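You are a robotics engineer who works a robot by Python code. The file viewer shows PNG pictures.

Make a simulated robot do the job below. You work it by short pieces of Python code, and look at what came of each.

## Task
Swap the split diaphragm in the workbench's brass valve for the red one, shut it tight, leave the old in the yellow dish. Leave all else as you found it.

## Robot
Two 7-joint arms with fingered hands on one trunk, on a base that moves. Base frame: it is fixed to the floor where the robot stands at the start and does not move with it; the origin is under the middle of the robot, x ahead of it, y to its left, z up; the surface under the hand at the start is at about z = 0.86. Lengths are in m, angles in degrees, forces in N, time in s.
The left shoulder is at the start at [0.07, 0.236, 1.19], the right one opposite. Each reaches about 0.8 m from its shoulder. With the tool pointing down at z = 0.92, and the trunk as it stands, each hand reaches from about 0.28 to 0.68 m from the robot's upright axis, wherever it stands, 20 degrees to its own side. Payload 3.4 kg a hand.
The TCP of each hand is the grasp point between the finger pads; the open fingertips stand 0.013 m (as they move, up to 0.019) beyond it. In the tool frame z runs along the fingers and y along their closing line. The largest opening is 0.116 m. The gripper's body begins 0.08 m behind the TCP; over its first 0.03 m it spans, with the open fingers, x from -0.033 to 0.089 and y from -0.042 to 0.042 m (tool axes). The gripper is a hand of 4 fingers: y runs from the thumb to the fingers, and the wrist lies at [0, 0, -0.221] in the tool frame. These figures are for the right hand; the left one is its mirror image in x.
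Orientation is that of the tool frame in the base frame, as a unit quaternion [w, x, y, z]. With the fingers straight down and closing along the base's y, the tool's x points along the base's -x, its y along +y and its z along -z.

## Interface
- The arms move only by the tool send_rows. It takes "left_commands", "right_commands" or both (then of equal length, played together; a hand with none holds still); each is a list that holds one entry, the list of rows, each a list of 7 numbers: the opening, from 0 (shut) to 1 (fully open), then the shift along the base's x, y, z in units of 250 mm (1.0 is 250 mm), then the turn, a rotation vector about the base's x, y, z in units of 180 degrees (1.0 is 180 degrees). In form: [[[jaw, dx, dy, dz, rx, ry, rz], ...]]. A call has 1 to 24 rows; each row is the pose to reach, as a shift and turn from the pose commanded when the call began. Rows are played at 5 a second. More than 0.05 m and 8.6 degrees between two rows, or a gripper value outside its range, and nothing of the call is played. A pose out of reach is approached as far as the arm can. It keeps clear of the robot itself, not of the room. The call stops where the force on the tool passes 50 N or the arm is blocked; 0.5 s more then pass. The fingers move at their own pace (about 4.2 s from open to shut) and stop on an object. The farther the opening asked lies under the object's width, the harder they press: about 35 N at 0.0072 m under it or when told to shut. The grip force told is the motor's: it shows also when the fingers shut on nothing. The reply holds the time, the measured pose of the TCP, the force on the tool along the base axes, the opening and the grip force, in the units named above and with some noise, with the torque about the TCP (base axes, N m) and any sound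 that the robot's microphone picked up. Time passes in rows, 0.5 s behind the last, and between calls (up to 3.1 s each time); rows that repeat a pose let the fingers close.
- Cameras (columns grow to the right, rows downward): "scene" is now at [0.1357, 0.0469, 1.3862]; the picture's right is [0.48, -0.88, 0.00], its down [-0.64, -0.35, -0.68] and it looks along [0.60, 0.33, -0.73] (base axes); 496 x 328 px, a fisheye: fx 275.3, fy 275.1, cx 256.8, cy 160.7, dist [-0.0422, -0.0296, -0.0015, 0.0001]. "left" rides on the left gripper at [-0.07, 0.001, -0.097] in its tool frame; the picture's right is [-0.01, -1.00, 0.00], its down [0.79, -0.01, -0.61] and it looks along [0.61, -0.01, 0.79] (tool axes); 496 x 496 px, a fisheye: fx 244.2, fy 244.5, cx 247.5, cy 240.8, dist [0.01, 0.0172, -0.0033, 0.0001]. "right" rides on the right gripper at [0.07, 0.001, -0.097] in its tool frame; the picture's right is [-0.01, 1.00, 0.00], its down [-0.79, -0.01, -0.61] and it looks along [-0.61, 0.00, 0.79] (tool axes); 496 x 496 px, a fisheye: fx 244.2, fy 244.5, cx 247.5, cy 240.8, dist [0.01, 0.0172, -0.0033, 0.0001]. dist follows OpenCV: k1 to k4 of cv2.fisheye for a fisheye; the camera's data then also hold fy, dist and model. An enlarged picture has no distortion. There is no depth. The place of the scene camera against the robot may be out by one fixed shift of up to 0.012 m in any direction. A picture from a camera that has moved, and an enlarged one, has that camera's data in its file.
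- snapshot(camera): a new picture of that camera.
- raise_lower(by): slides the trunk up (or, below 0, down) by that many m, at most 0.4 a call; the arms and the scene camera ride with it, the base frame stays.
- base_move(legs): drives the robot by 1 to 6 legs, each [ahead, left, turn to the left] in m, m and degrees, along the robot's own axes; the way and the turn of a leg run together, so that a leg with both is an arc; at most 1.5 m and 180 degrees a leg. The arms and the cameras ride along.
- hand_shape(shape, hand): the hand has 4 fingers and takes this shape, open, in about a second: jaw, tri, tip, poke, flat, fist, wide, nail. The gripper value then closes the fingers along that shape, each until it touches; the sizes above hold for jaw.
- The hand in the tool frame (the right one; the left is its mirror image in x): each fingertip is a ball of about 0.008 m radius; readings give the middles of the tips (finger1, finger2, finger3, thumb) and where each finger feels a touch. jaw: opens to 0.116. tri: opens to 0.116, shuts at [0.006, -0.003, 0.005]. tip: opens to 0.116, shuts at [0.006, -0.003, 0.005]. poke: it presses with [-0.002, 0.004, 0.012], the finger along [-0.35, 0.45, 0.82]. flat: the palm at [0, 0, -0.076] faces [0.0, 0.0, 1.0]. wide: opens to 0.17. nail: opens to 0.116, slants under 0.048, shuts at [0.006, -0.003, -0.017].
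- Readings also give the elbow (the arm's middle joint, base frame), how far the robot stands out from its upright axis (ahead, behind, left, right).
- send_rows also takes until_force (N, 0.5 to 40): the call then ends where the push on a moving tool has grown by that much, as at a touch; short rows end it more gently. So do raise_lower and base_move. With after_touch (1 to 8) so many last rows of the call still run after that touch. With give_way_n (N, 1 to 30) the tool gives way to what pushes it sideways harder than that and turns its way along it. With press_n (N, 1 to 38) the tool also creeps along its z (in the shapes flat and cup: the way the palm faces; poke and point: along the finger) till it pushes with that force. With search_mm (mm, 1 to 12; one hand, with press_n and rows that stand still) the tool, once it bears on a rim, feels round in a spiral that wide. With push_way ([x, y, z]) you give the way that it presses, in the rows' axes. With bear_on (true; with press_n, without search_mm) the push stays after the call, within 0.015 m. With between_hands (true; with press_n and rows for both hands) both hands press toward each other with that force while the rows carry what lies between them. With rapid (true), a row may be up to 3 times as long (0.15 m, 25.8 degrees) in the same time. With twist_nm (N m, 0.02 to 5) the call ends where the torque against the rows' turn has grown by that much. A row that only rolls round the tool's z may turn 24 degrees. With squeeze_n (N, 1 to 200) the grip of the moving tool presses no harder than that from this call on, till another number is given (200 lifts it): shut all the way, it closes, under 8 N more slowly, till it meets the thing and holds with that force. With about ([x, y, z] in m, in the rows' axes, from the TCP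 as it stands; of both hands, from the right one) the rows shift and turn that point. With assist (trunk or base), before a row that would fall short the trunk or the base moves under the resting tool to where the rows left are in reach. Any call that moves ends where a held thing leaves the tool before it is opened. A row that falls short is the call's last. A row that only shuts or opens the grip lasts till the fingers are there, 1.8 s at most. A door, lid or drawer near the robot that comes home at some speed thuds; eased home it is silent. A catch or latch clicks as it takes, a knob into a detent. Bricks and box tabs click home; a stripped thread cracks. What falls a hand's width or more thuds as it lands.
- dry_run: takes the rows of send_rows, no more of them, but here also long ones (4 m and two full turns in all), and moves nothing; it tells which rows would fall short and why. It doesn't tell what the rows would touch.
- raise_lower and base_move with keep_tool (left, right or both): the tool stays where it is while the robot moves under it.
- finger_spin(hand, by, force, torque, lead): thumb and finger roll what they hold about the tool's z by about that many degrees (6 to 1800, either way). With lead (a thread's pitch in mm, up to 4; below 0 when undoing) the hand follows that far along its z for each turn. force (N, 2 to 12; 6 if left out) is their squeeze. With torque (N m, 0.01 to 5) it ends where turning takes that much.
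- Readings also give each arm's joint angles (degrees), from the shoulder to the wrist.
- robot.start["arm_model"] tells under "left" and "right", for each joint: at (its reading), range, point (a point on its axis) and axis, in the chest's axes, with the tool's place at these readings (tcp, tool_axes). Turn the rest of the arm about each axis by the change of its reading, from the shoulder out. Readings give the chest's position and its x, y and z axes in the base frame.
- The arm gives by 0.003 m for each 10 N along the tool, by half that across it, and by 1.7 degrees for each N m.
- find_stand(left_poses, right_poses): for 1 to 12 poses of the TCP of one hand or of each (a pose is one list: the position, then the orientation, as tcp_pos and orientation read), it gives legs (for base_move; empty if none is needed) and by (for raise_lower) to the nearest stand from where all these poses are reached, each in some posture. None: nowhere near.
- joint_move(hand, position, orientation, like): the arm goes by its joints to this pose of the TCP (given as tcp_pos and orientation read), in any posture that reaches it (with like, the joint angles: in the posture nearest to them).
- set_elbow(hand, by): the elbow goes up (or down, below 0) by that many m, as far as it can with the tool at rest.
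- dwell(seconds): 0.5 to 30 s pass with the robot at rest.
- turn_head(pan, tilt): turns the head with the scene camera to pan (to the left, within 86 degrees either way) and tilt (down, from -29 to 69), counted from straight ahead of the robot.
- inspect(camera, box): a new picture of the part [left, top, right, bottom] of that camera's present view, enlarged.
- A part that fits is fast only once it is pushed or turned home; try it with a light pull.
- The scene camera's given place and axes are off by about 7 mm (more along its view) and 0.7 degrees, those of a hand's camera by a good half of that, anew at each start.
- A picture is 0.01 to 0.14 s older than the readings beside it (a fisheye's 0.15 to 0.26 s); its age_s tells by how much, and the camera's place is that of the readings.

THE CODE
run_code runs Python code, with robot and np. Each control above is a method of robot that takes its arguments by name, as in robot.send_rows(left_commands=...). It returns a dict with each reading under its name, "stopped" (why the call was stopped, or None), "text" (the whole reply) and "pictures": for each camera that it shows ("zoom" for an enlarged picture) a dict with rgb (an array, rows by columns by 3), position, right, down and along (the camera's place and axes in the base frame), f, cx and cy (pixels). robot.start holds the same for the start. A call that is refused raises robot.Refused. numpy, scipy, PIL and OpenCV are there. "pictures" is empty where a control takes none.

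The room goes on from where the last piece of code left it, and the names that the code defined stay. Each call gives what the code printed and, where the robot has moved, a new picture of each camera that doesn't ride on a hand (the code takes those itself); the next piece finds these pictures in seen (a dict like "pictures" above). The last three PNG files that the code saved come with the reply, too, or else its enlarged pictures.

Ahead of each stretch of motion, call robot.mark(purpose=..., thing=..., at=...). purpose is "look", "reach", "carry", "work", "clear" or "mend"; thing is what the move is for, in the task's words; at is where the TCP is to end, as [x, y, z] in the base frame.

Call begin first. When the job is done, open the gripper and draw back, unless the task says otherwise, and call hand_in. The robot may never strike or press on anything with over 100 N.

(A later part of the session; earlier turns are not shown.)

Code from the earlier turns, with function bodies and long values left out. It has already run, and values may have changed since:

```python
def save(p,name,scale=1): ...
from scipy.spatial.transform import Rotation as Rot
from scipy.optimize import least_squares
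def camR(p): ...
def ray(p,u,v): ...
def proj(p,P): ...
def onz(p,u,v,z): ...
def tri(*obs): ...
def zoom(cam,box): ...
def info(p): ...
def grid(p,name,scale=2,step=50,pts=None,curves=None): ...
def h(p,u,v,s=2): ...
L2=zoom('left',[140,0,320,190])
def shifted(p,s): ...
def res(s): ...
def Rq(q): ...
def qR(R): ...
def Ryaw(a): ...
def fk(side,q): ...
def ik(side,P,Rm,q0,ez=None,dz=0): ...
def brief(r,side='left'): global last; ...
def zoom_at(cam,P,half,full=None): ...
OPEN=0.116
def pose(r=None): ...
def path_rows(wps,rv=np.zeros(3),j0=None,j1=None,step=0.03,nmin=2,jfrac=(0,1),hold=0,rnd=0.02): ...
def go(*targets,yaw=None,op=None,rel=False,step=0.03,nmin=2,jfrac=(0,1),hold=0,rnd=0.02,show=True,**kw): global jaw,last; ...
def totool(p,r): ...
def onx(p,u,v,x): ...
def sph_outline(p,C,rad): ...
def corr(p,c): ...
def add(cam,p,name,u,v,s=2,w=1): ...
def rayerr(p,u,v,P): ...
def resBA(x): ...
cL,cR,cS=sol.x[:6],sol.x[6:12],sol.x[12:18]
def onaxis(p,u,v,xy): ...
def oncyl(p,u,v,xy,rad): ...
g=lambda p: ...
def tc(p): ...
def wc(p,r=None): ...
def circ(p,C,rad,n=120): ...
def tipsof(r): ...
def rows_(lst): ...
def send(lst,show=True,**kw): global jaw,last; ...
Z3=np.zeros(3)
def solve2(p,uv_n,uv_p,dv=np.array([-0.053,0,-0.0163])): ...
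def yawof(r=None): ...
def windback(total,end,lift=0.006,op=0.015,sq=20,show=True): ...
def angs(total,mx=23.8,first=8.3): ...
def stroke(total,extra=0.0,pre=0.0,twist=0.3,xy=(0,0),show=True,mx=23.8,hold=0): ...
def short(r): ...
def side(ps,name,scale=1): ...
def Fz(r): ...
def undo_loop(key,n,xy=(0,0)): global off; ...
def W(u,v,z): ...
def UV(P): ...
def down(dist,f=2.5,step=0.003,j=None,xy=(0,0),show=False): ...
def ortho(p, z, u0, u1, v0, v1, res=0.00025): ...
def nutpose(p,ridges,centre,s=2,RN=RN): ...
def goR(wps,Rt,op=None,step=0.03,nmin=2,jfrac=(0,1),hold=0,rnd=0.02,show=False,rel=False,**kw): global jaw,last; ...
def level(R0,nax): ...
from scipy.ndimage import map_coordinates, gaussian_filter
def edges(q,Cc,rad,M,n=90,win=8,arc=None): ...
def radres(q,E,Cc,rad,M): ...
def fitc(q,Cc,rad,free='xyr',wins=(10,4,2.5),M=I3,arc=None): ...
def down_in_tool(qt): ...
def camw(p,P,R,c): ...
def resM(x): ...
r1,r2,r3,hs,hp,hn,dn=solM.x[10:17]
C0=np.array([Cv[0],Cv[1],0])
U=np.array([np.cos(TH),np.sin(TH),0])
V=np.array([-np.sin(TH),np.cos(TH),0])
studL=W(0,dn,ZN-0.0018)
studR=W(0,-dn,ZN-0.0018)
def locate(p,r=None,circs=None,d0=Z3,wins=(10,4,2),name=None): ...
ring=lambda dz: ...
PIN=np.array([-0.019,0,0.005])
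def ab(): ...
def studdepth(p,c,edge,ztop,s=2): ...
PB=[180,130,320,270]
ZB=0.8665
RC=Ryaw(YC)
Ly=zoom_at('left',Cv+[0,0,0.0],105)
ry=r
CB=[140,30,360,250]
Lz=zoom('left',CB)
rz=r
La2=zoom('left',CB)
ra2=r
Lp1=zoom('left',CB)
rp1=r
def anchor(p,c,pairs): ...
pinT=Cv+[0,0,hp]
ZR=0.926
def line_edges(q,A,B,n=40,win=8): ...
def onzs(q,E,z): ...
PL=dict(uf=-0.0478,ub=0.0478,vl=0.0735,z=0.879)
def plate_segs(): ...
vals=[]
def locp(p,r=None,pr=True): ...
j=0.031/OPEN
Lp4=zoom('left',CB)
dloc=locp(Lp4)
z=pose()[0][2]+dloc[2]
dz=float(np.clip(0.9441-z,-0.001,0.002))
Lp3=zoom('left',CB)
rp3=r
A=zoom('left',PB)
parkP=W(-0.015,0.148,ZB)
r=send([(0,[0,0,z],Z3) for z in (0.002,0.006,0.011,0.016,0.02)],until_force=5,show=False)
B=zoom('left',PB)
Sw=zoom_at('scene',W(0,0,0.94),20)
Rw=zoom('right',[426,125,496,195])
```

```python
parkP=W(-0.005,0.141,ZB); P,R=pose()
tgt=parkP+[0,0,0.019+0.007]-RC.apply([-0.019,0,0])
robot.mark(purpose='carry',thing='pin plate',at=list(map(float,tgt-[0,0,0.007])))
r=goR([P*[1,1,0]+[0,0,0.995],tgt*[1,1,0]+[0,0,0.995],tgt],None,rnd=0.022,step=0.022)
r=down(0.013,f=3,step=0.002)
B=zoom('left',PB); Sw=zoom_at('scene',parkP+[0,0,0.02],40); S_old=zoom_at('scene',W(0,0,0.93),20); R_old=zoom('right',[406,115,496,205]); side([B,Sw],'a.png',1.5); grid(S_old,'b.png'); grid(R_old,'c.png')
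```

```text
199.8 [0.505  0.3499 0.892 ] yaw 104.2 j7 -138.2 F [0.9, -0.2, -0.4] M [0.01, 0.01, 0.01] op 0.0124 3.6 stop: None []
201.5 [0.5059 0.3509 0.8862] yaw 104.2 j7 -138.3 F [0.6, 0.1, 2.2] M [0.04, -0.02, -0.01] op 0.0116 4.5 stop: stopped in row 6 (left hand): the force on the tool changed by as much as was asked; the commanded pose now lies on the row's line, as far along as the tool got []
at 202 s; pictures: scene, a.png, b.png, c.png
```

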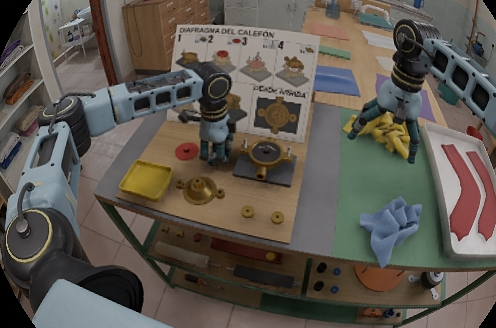

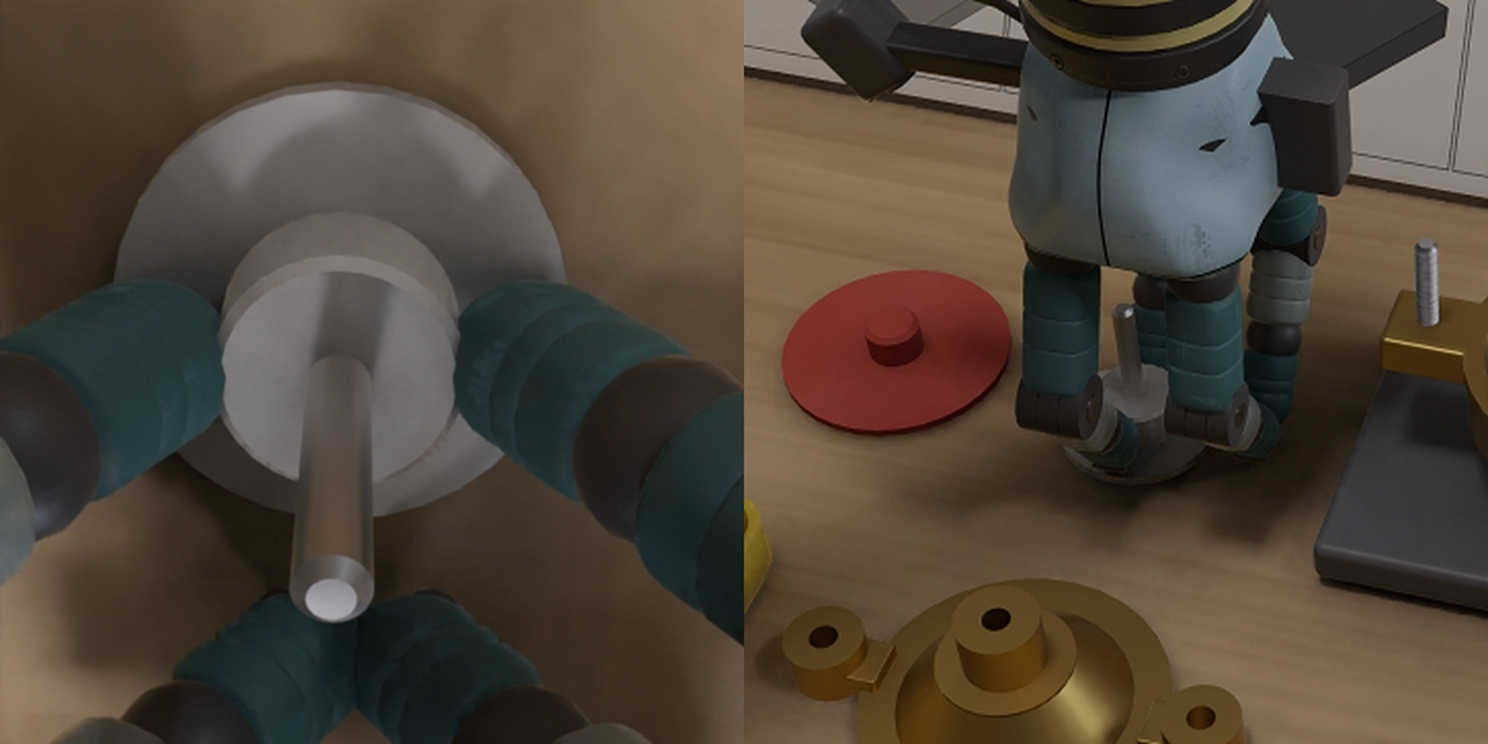

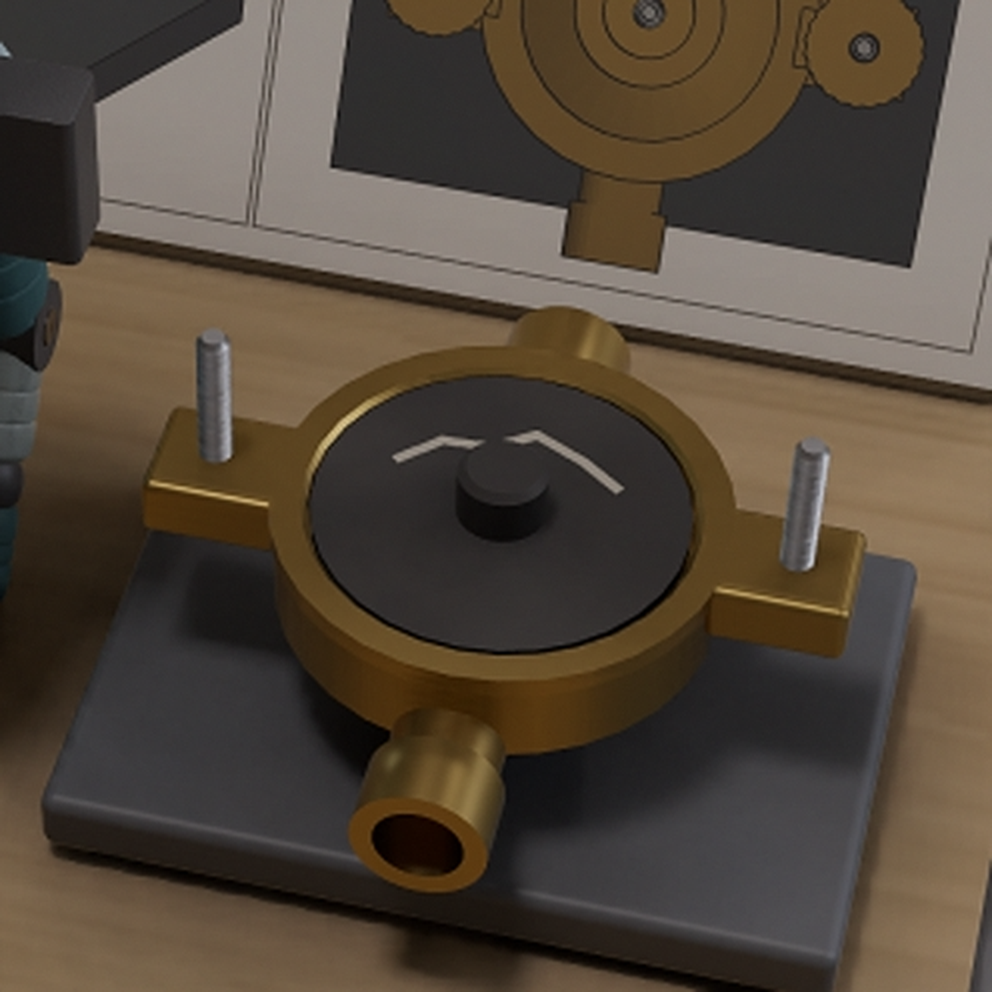

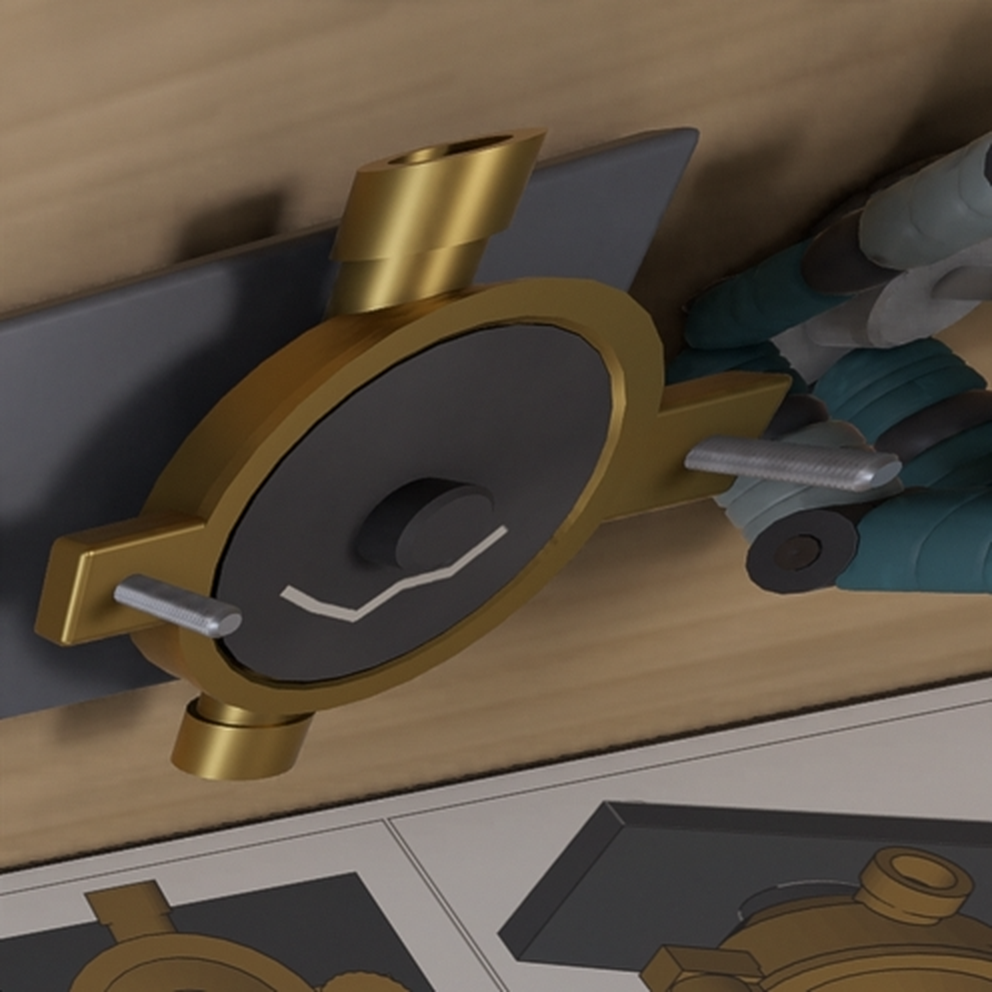

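```python
So=anchor(S_old,cS,[(studL,(211,337)),(studR,(812.5,446.5)),(W(0,dn,ZR),(215,450)),(W(0,-dn,ZR),(797,558.5))])
print('knob top',onaxis(*h(So,504,472),pinT),'edge',onaxis(*h(So,457,474),pinT),'base',oncyl(*h(So,500,541),pinT,0.008))
P,R=pose(); Tplate=P.copy()
robot.mark(purpose='clear',thing='pin plate',at=list(map(float,P+[0,0,0.03])))
j=0.034/OPEN
r=send([(j,[0,0,0.0005],Z3),(j,[0,0,0.001],Z3),(j,[0,0,0.001],Z3),(j,[0,0,0.001],Z3),(j,[0,0,0.006],Z3),(j,[0,0,0.025],Z3)],show=False); short(r)
A=zoom('left',PB)
def tilted(R0,a): return R0*Rot.from_rotvec([0,np.radians(a),0])
RD=tilted(RC,3); print(RD.apply([0.038,0,0]))
ZDia=0.925
Td=W(0,0,ZDia+0.011)-RD.apply(PIN)
robot.mark(purpose='reach',thing='split diaphragm',at=list(map(float,Td)))
r=goR([pose()[0]*[1,1,0]+[0,0,0.988],Td*[1,1,0]+[0,0,0.988],Td+[0,0,0.008]],RD,op=0.024,jfrac=(0.4,1),rnd=0.02,hold=1)
Ld1=zoom('left',CB); dloc=locp(Ld1); e=Td-pose()[0]-dloc; print(e,e@U,e@V)
B=zoom('left',PB); grid(B,'b.png',curves=[circ(wc(B),W(0,0,0.935)-dloc,0.007)]); Sw=zoom_at('scene',W(0,0.07,0.92),50); side([A,Sw],'a.png',1.5)
```

```text
anchor [-0.0005 -0.0007  0.0031] [-0.2  0.8  0.1 -1.7 -0.2  1.6  0.3 -0.6]
knob top (np.float64(0.934158917392257), np.float64(1.0502867254008485e-05)) edge (np.float64(0.9332949087753195), np.float64(0.00820762939150199)) base 0.9250105917119794
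203.9 [0.5048 0.3484 0.9119] yaw 104.2 j7 -137.9 F [0.3, -0.8, 0.4] M [0.04, 0.02, -0.02] op 0.0335 0.1 stop: None []
[ 0.0093 -0.0368  0.002 ]
206.5 [0.5453 0.2175 0.9484] yaw 104.4 j7 -125.4 F [-0.1, 0.3, 0.0] M [-0.02, -0.04, 0.01] op 0.0251 0.0 stop: None []
plate locate [ 0.0018 -0.0012  0.0003] [40, 40, 40] med 0.002 TCP uvz [ 0.0025 -0.019   0.9487]
[-0.0025 -0.0003 -0.0067] -0.0025172367266790576 0.00028743326939437613
at 207 s; pictures: scene, b.png, a.png
```

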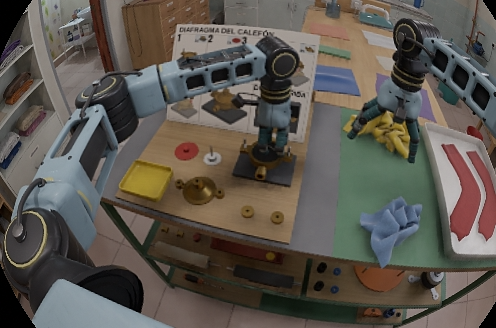

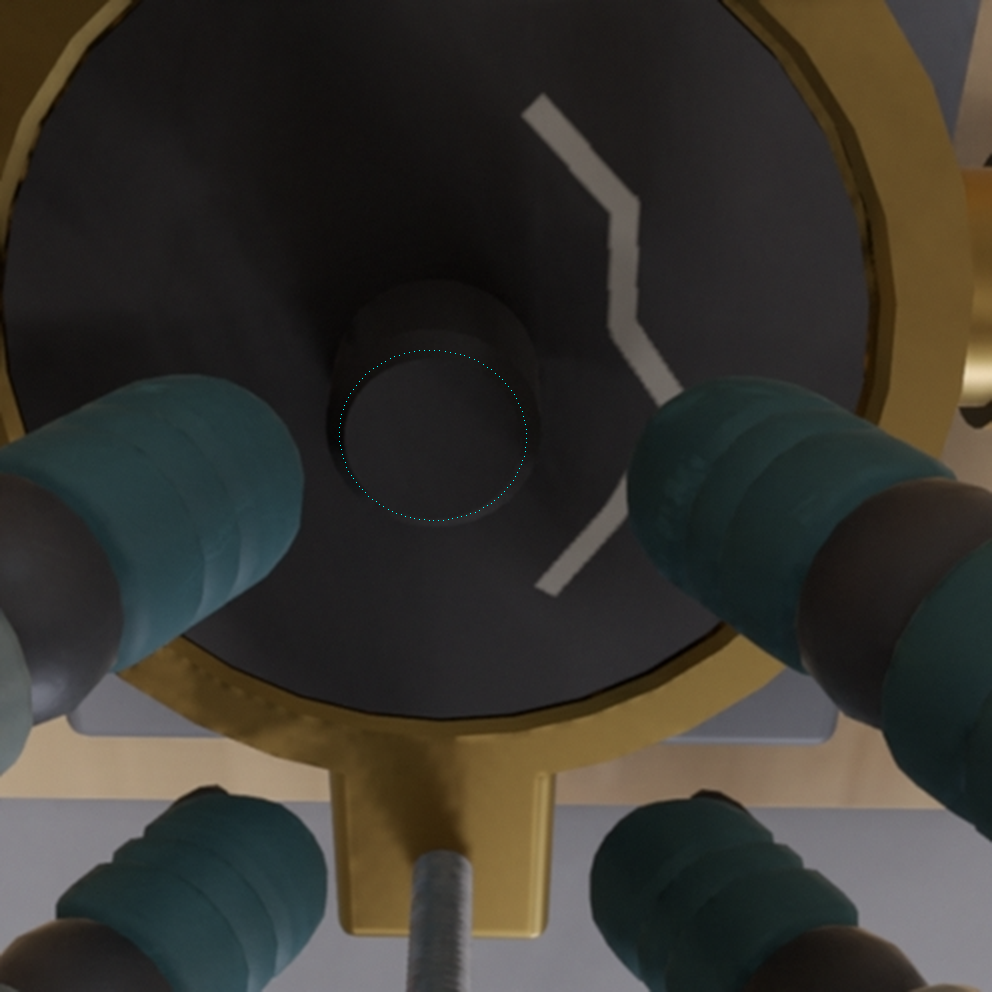

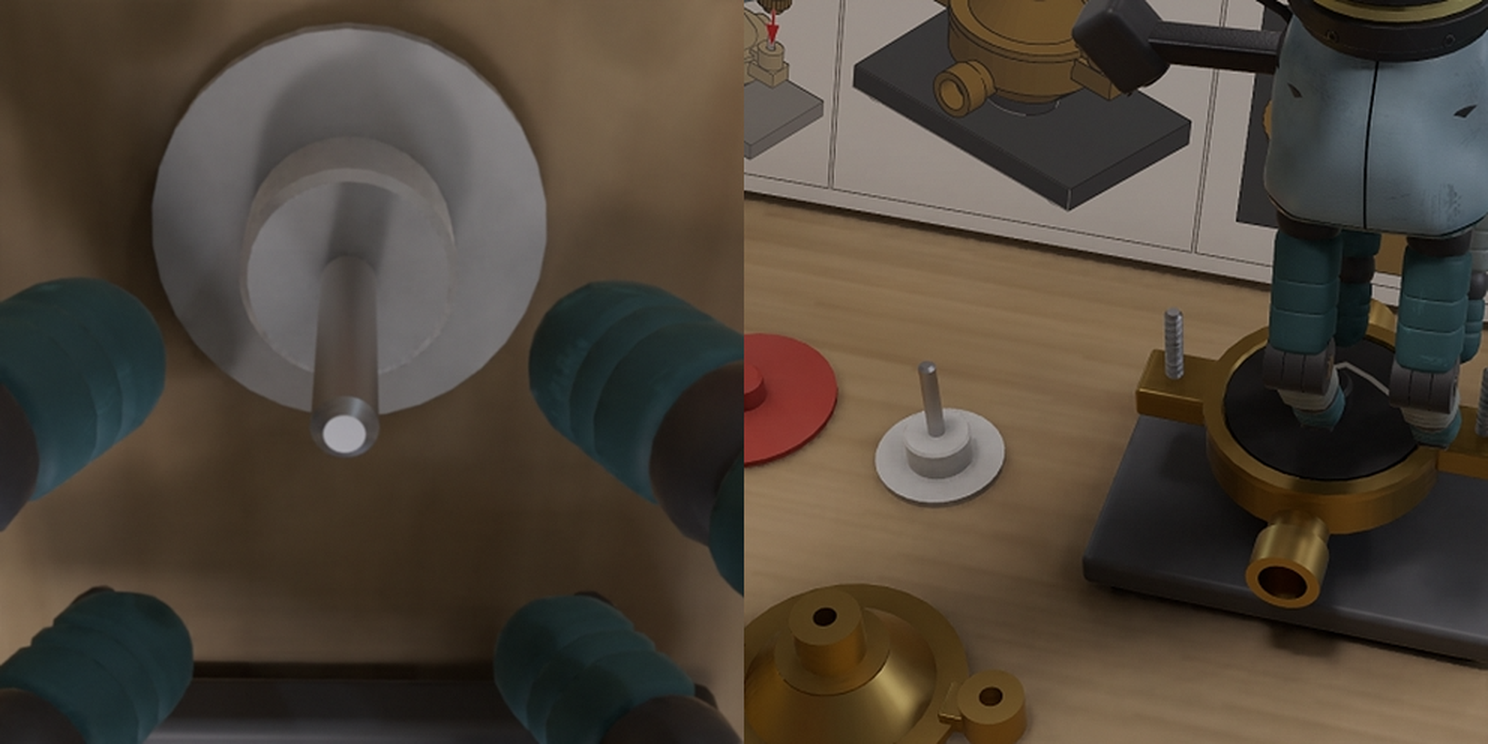

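```python
r=down(0.010,f=2.5,step=0.002,xy=e[:2],j=0.021/OPEN)
dloc=locp(zoom('left',CB)); e=Td-pose()[0]-dloc; print(e,e@U,e@V)
r=send([(0,Z3,Z3),(0,Z3,Z3),(0,Z3,Z3)],squeeze_n=7,press_n=1.5)
Ld2_=zoom('left',CB); rd2=r; dd2=locp(Ld2_); D_ref=zoom('left',PB); grid(D_ref,'a.png')
Sw=zoom_at('scene',W(0,0,0.94),20); Rw=zoom('right',[426,125,496,195]); side([Sw,Rw],'b.png',2)
```

```text
208.1 [0.5443 0.217  0.9436] yaw 104.4 j7 -125.2 F [-1.2, -0.4, 0.9] M [0.01, -0.03, 0.01] op 0.0206 0.1 stop: stopped in row 5 (left hand): the force on the tool changed by as much as was asked; the commanded pose now lies on the row's line, as far along as the tool got []
plate locate [-0.0002 -0.0006 -0.0017] [40, 40, 40] med 0.010 TCP uvz [-0.0003 -0.0181  0.9419]
[ 0.0005 -0.0005  0.0001] 0.0003349495563159126 -0.0006220865697897267
clock: 210.7
left_tcp_pos: [0.543, 0.218, 0.9426]
left_orientation: [0.014, 0.789, -0.614, 0.019]
left_force: [1.1, 0.4, 3.2]
left_mean force: [1.68, 0.63, 2.46]
left_moment: [0.06, -0.01, -0.04]
left_opening: 0.0095
left_finger_force: 7.0
left_shape: tip
left_fingertips: [[-0.0185, 0.013, 0.0042], [0.0188, 0.0067, 0.0043], [0.0186, -0.0049, 0.004], [-0.019, -0.0139, 0.0036]]
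left_touch: [[-0.0181, 0.008, 0.0058], -, -, [-0.0199, -0.0099, 0.0061]]
left_joint angles: [80.4, 43.1, -80.8, 84.4, 84.3, -89.5, -125.2]
left_elbow: [0.2836, 0.4011, 1.1601]
left joints allow a turn about the tool's z of: [40.0, -300.0]
robot x, y, heading: [0.0019, 0.001, -0.1]
chest position: [0.0037, 0.0008, 1.1913]
plate locate [ 0.0008 -0.0019 -0.0013] [40, 40, 40] med 0.023 TCP uvz [-0.0007 -0.0184  0.9413]
at 211 s; pictures: scene, a.png, b.png
```

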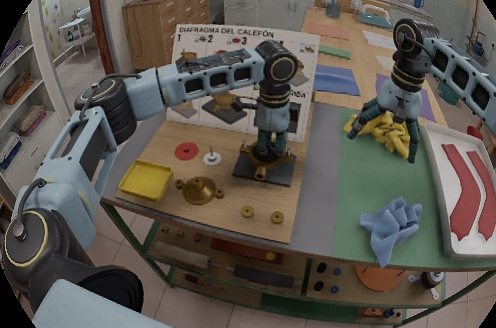

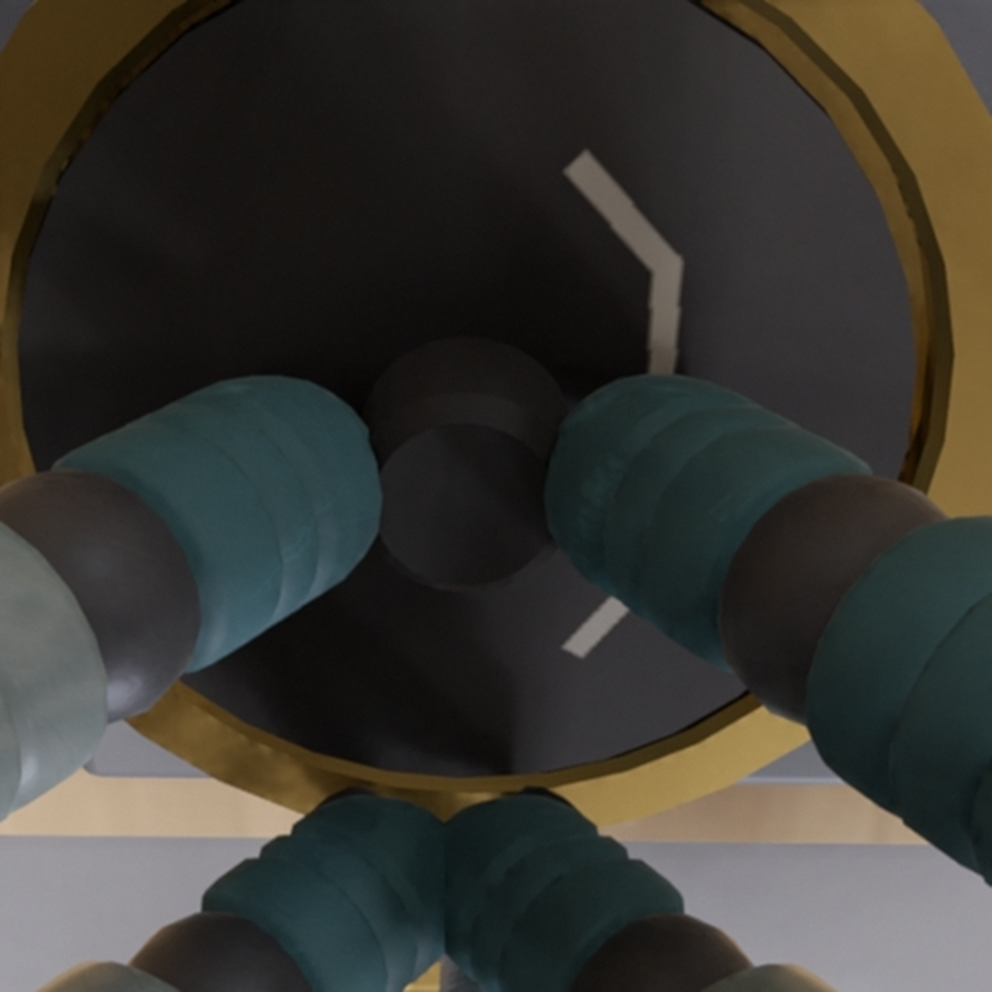

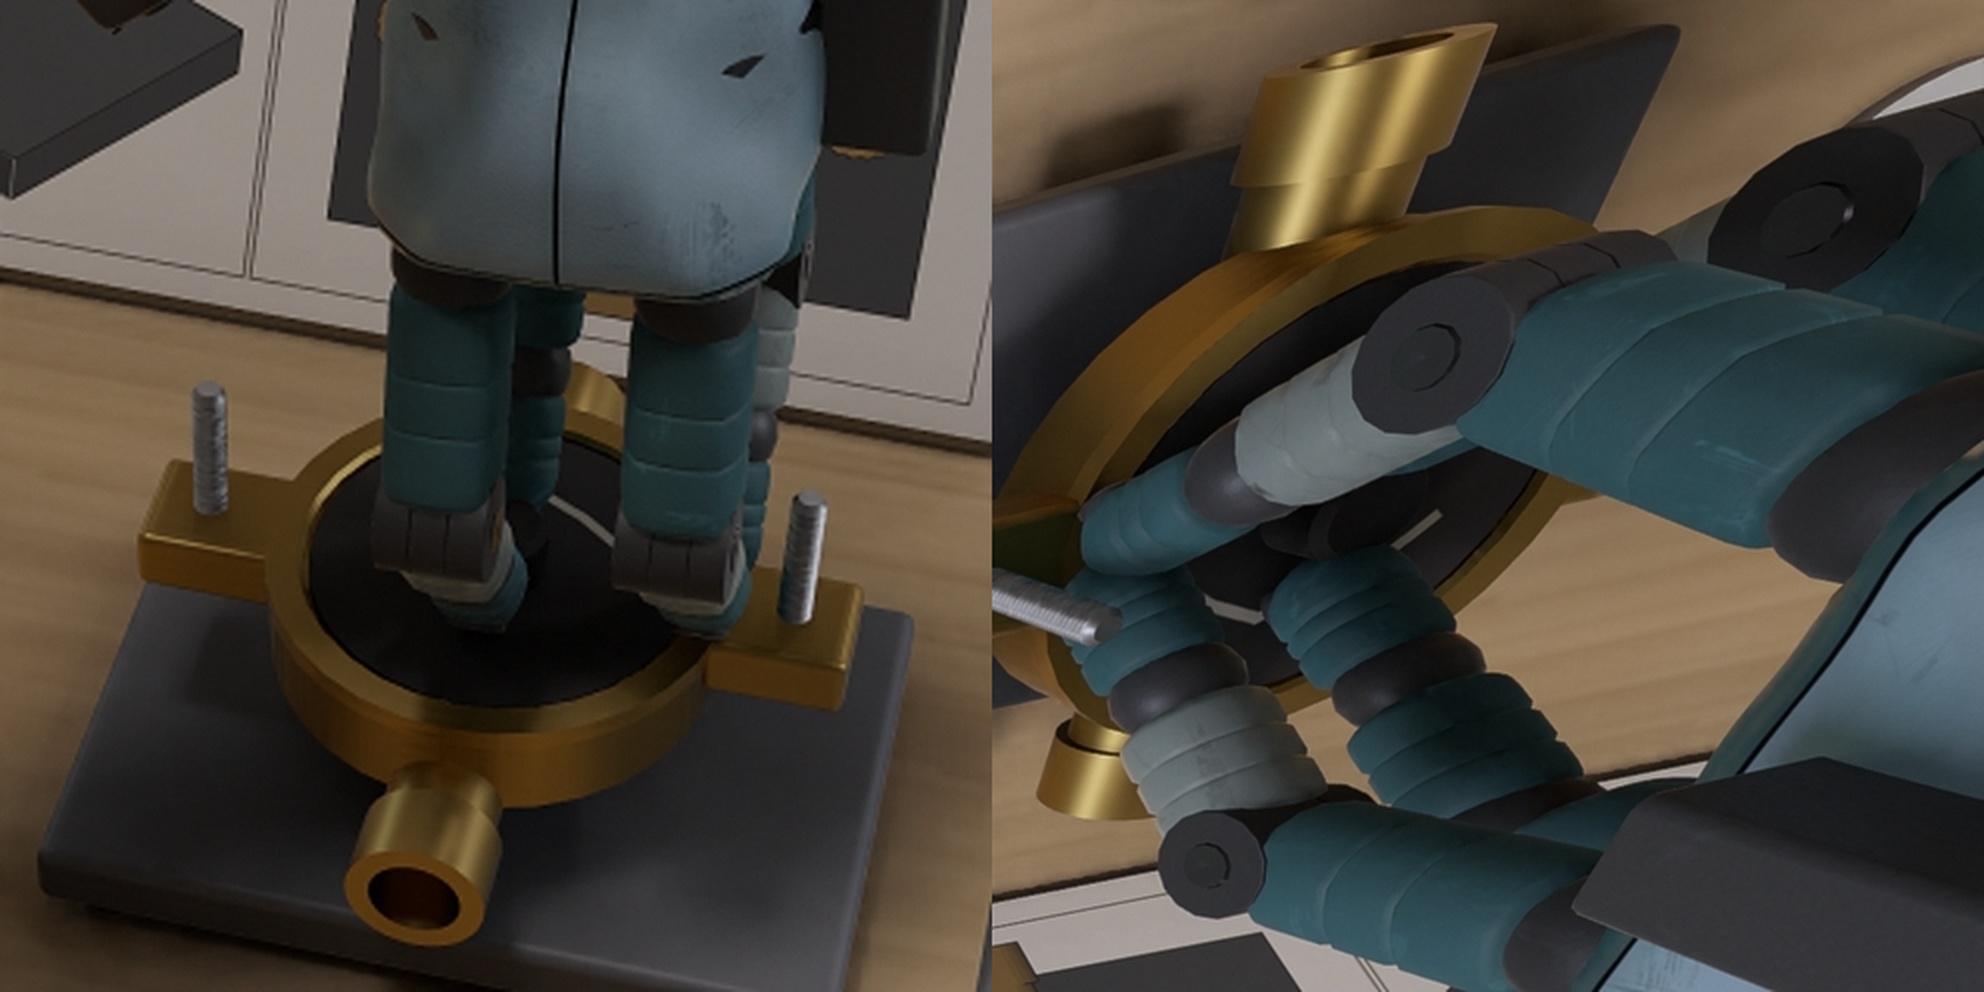

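```python
dish=np.mean([onz(*h(wc(L2,robot.start),*uv),0.887) for uv in [(306,716),(597,631),(645,893),(402,951)]],0); dish[2]=ZB+0.003; print(dish,UV(dish))
robot.mark(purpose='carry',thing='split diaphragm',at=list(map(float,dish+[0,0,0.014]-RD.apply(PIN))))
r=send([(0,[0.0003,0,z],Z3) for z in (0.002,0.005,0.01,0.016)],until_force=7,show=False); short(r); print(r.get('left_touch'))
B=zoom('left',PB); Sw=zoom_at('scene',W(0,0,0.94),20); Rw=zoom('right',[426,125,496,195]); side([D_ref,B],'a.png',2); side([Sw,Rw],'b.png',2)
P,R=pose(); tgt=dish+[0,0,0.022]-RD.apply(PIN)
rows=path_rows([P*[1,1,0]+[0,0,0.992]-P,tgt*[1,1,0]+[0,0,0.985]-P,tgt-P],np.radians([0,0,25]),0,0,0.028)
print(len(rows),robot.dry_run(left_commands=[rows])['text'])
```

```text
[0.3518 0.4693 0.8695] [-0.1247  0.2743  0.8695]
212.1 [0.5427 0.2168 0.9581] yaw 104.3 j7 -125.0 F [0.7, 0.0, -0.9] M [-0.04, -0.03, -0.02] op 0.0086 7.2 stop: None []
[[-0.0184, 0.0082, 0.0048], None, None, [-0.0178, -0.0081, 0.0046]]
19 every row is in reach
left fingertips at the last pose, as now bent (base frame): [[0.334, 0.457, 0.893], [0.364, 0.432, 0.895], [0.373, 0.44, 0.895], [0.356, 0.475, 0.893]]
at 212 s; pictures: scene, a.png, b.png
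```

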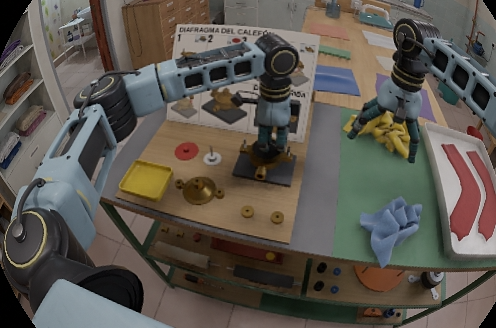

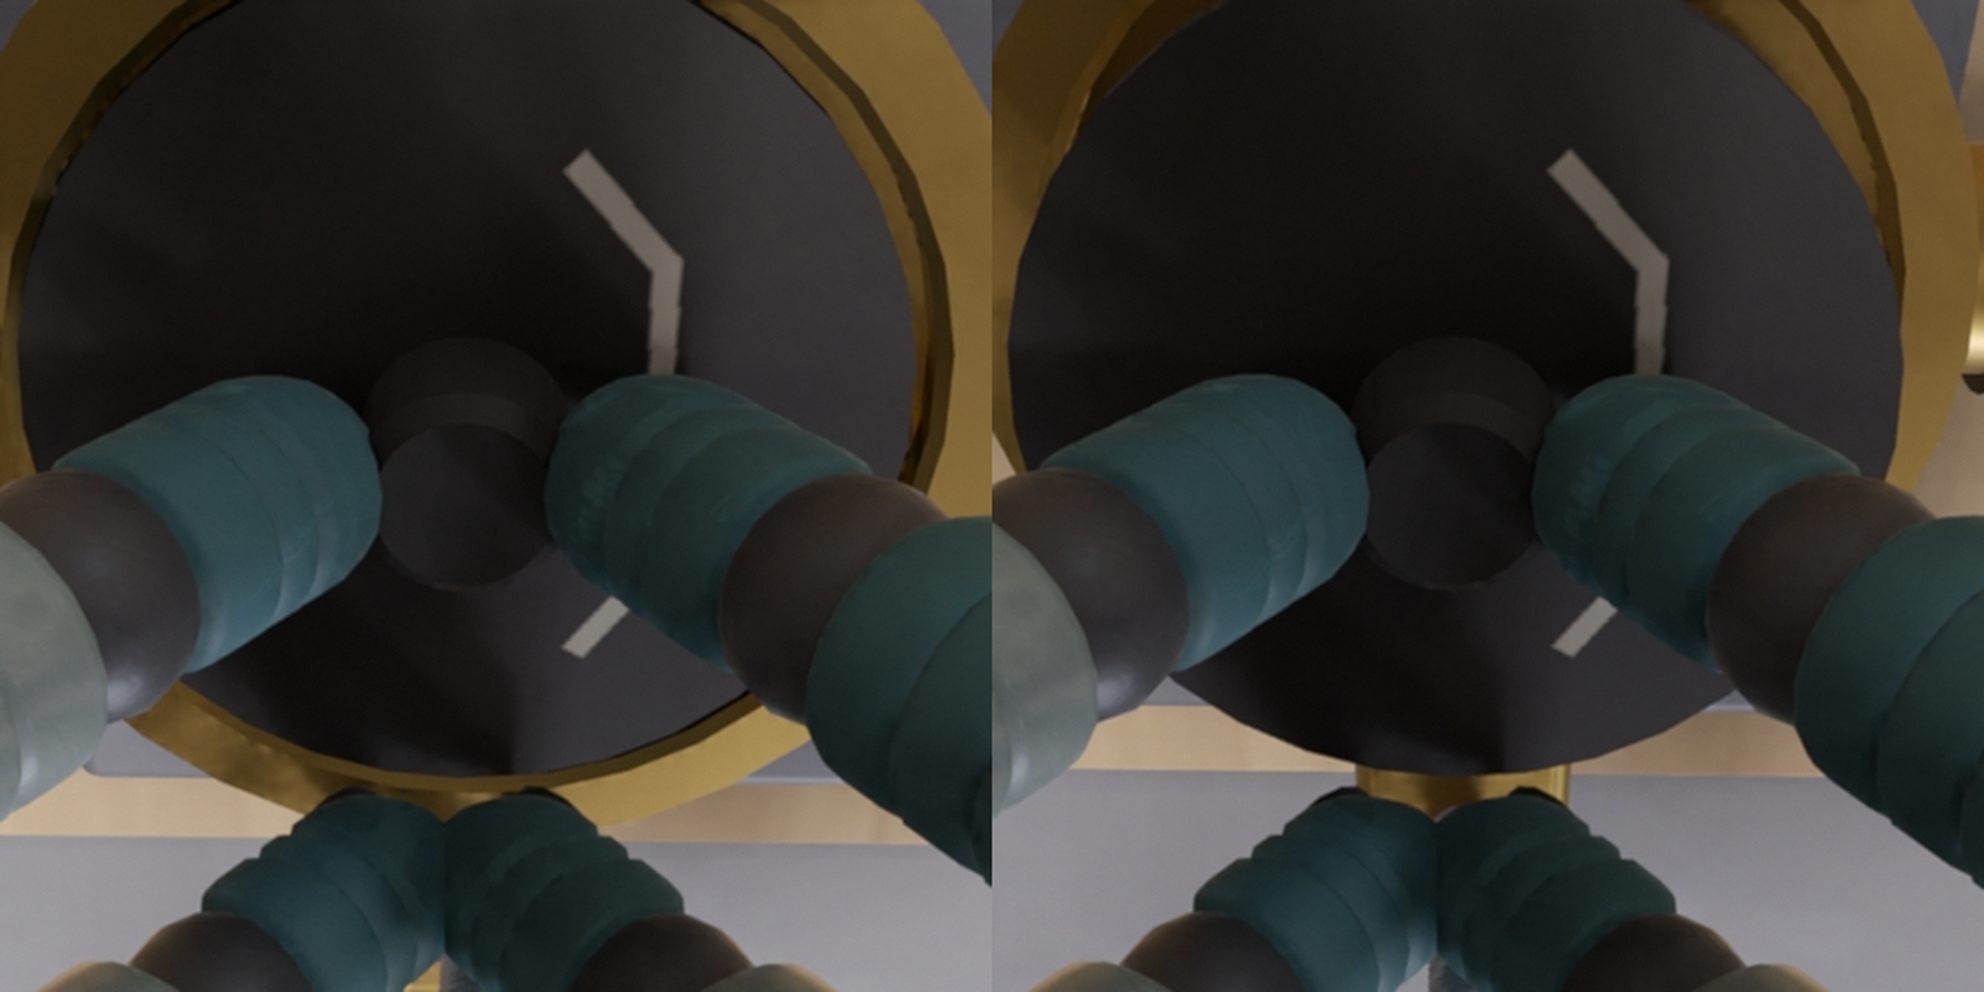

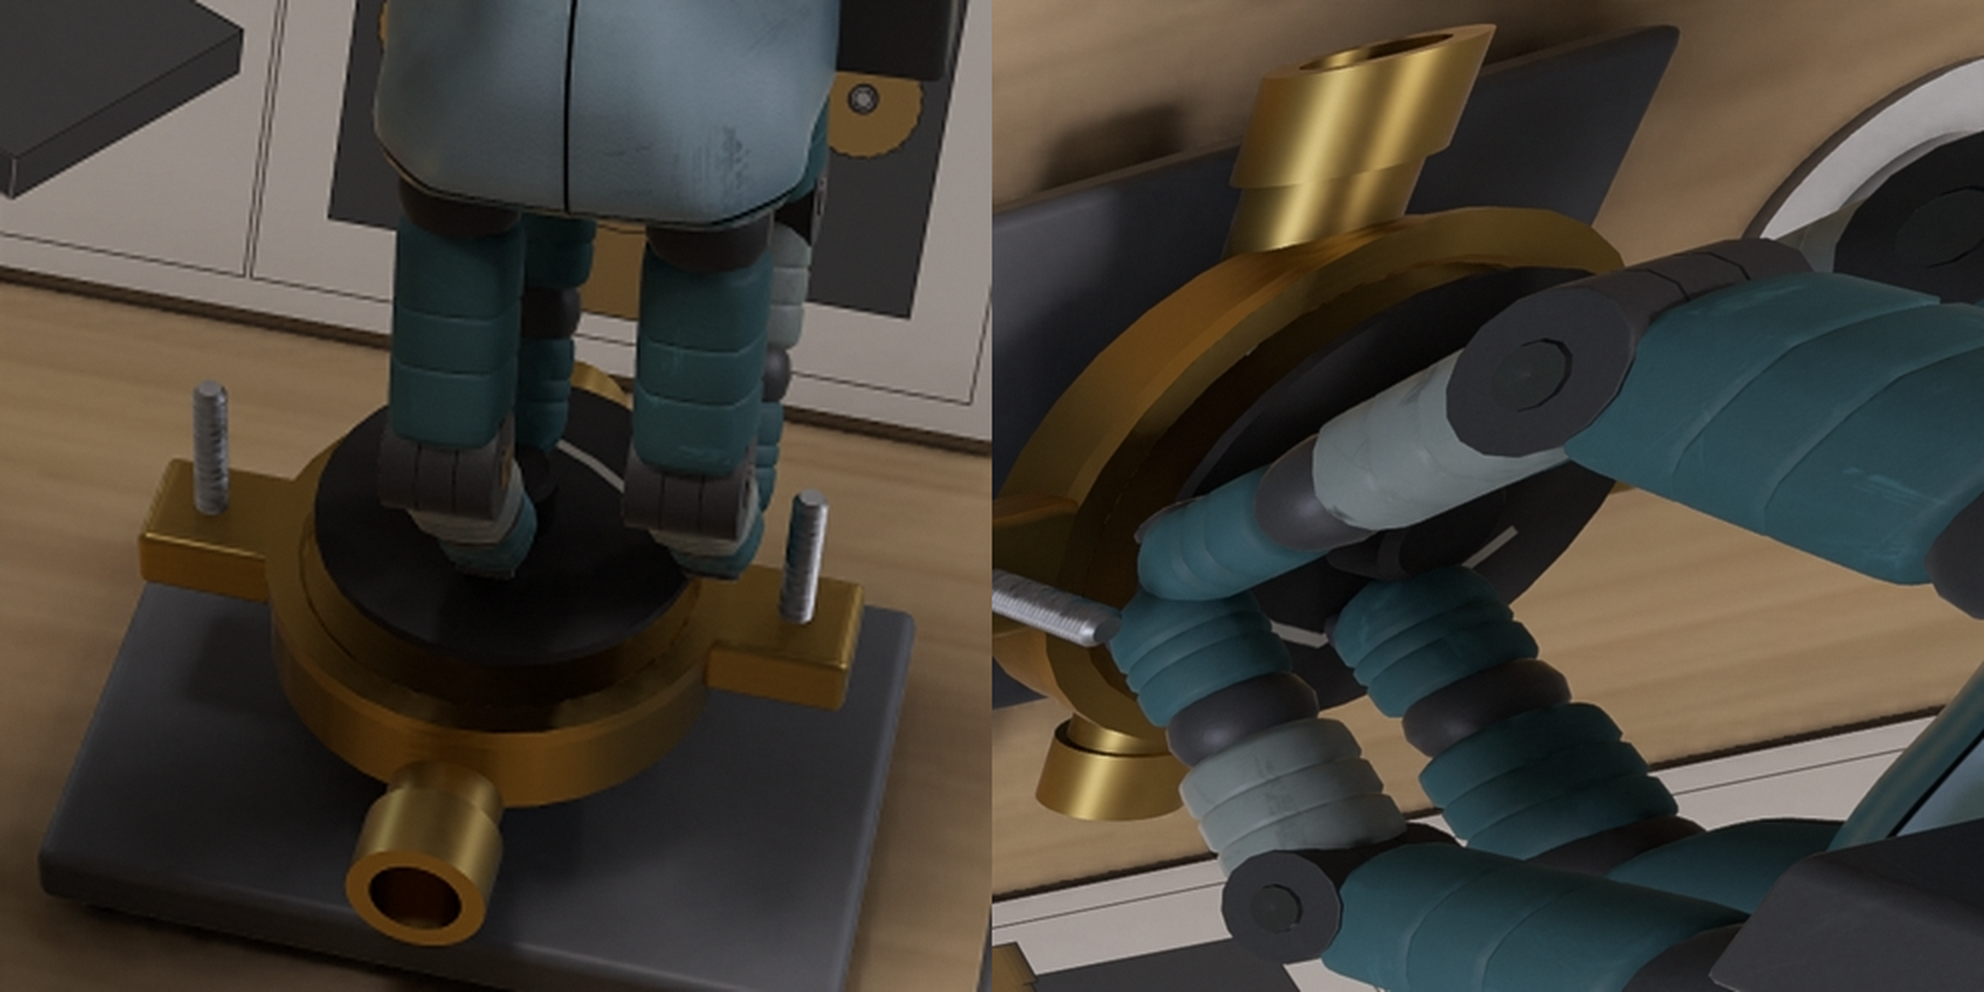

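```python
P,R=pose(); tgt=dish+V*0.005+[0,0,0.023]-RD.apply(PIN)
wps=[P*[1,1,0]+[0,0,0.994],tgt*[1,1,0]+[0,0,0.975],tgt]
rows=path_rows([w-P for w in wps],Z3,0,0,0.028,rnd=0.02)
t=robot.dry_run(left_commands=[rows])['text']; print(t)
if t.startswith('every row'):
    r=goR(wps,None,step=0.028,rnd=0.02,show=True)
    B=zoom('left',[110,50,390,330]); grid(B,'a.png')
    S_empty=zoom_at('scene',W(0,0,0.93),20); R_empty=zoom('right',[406,115,496,205]); Sw=zoom_at('scene',dish,45); side([S_empty,R_empty,Sw],'b.png',1.3)
```

```text
every row is in reach
left fingertips at the last pose, as now bent (base frame): [[0.338, 0.471, 0.894], [0.354, 0.436, 0.896], [0.365, 0.439, 0.896], [0.365, 0.478, 0.894]]
clock: 216.1
left_tcp_pos: [0.3553, 0.4546, 0.8974]
left_orientation: [0.016, 0.789, -0.613, 0.019]
left_force: [-0.6, -0.3, 0.1]
left_moment: [-0.01, 0.01, 0.0]
left_opening: 0.0087
left_finger_force: 7.6
left_shape: tip
left_fingertips: [[-0.0188, 0.0141, 0.0041], [0.0188, 0.0067, 0.0043], [0.0186, -0.0049, 0.004], [-0.019, -0.0139, 0.0036]]
left_touch: [[-0.0178, 0.0084, 0.005], -, -, [-0.018, -0.0079, 0.0051]]
left_joint angles: [66.6, 98.6, -81.7, 112.5, 90.0, -73.6, -151.9]
left_elbow: [0.0608, 0.5115, 1.2034]
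left joints allow a turn about the tool's z of: [20.0, -320.0]
robot x, y, heading: [0.0019, 0.001, -0.1]
chest position: [0.0028, 0.0023, 1.1908]
at 216 s; pictures: scene, a.png, b.png
```

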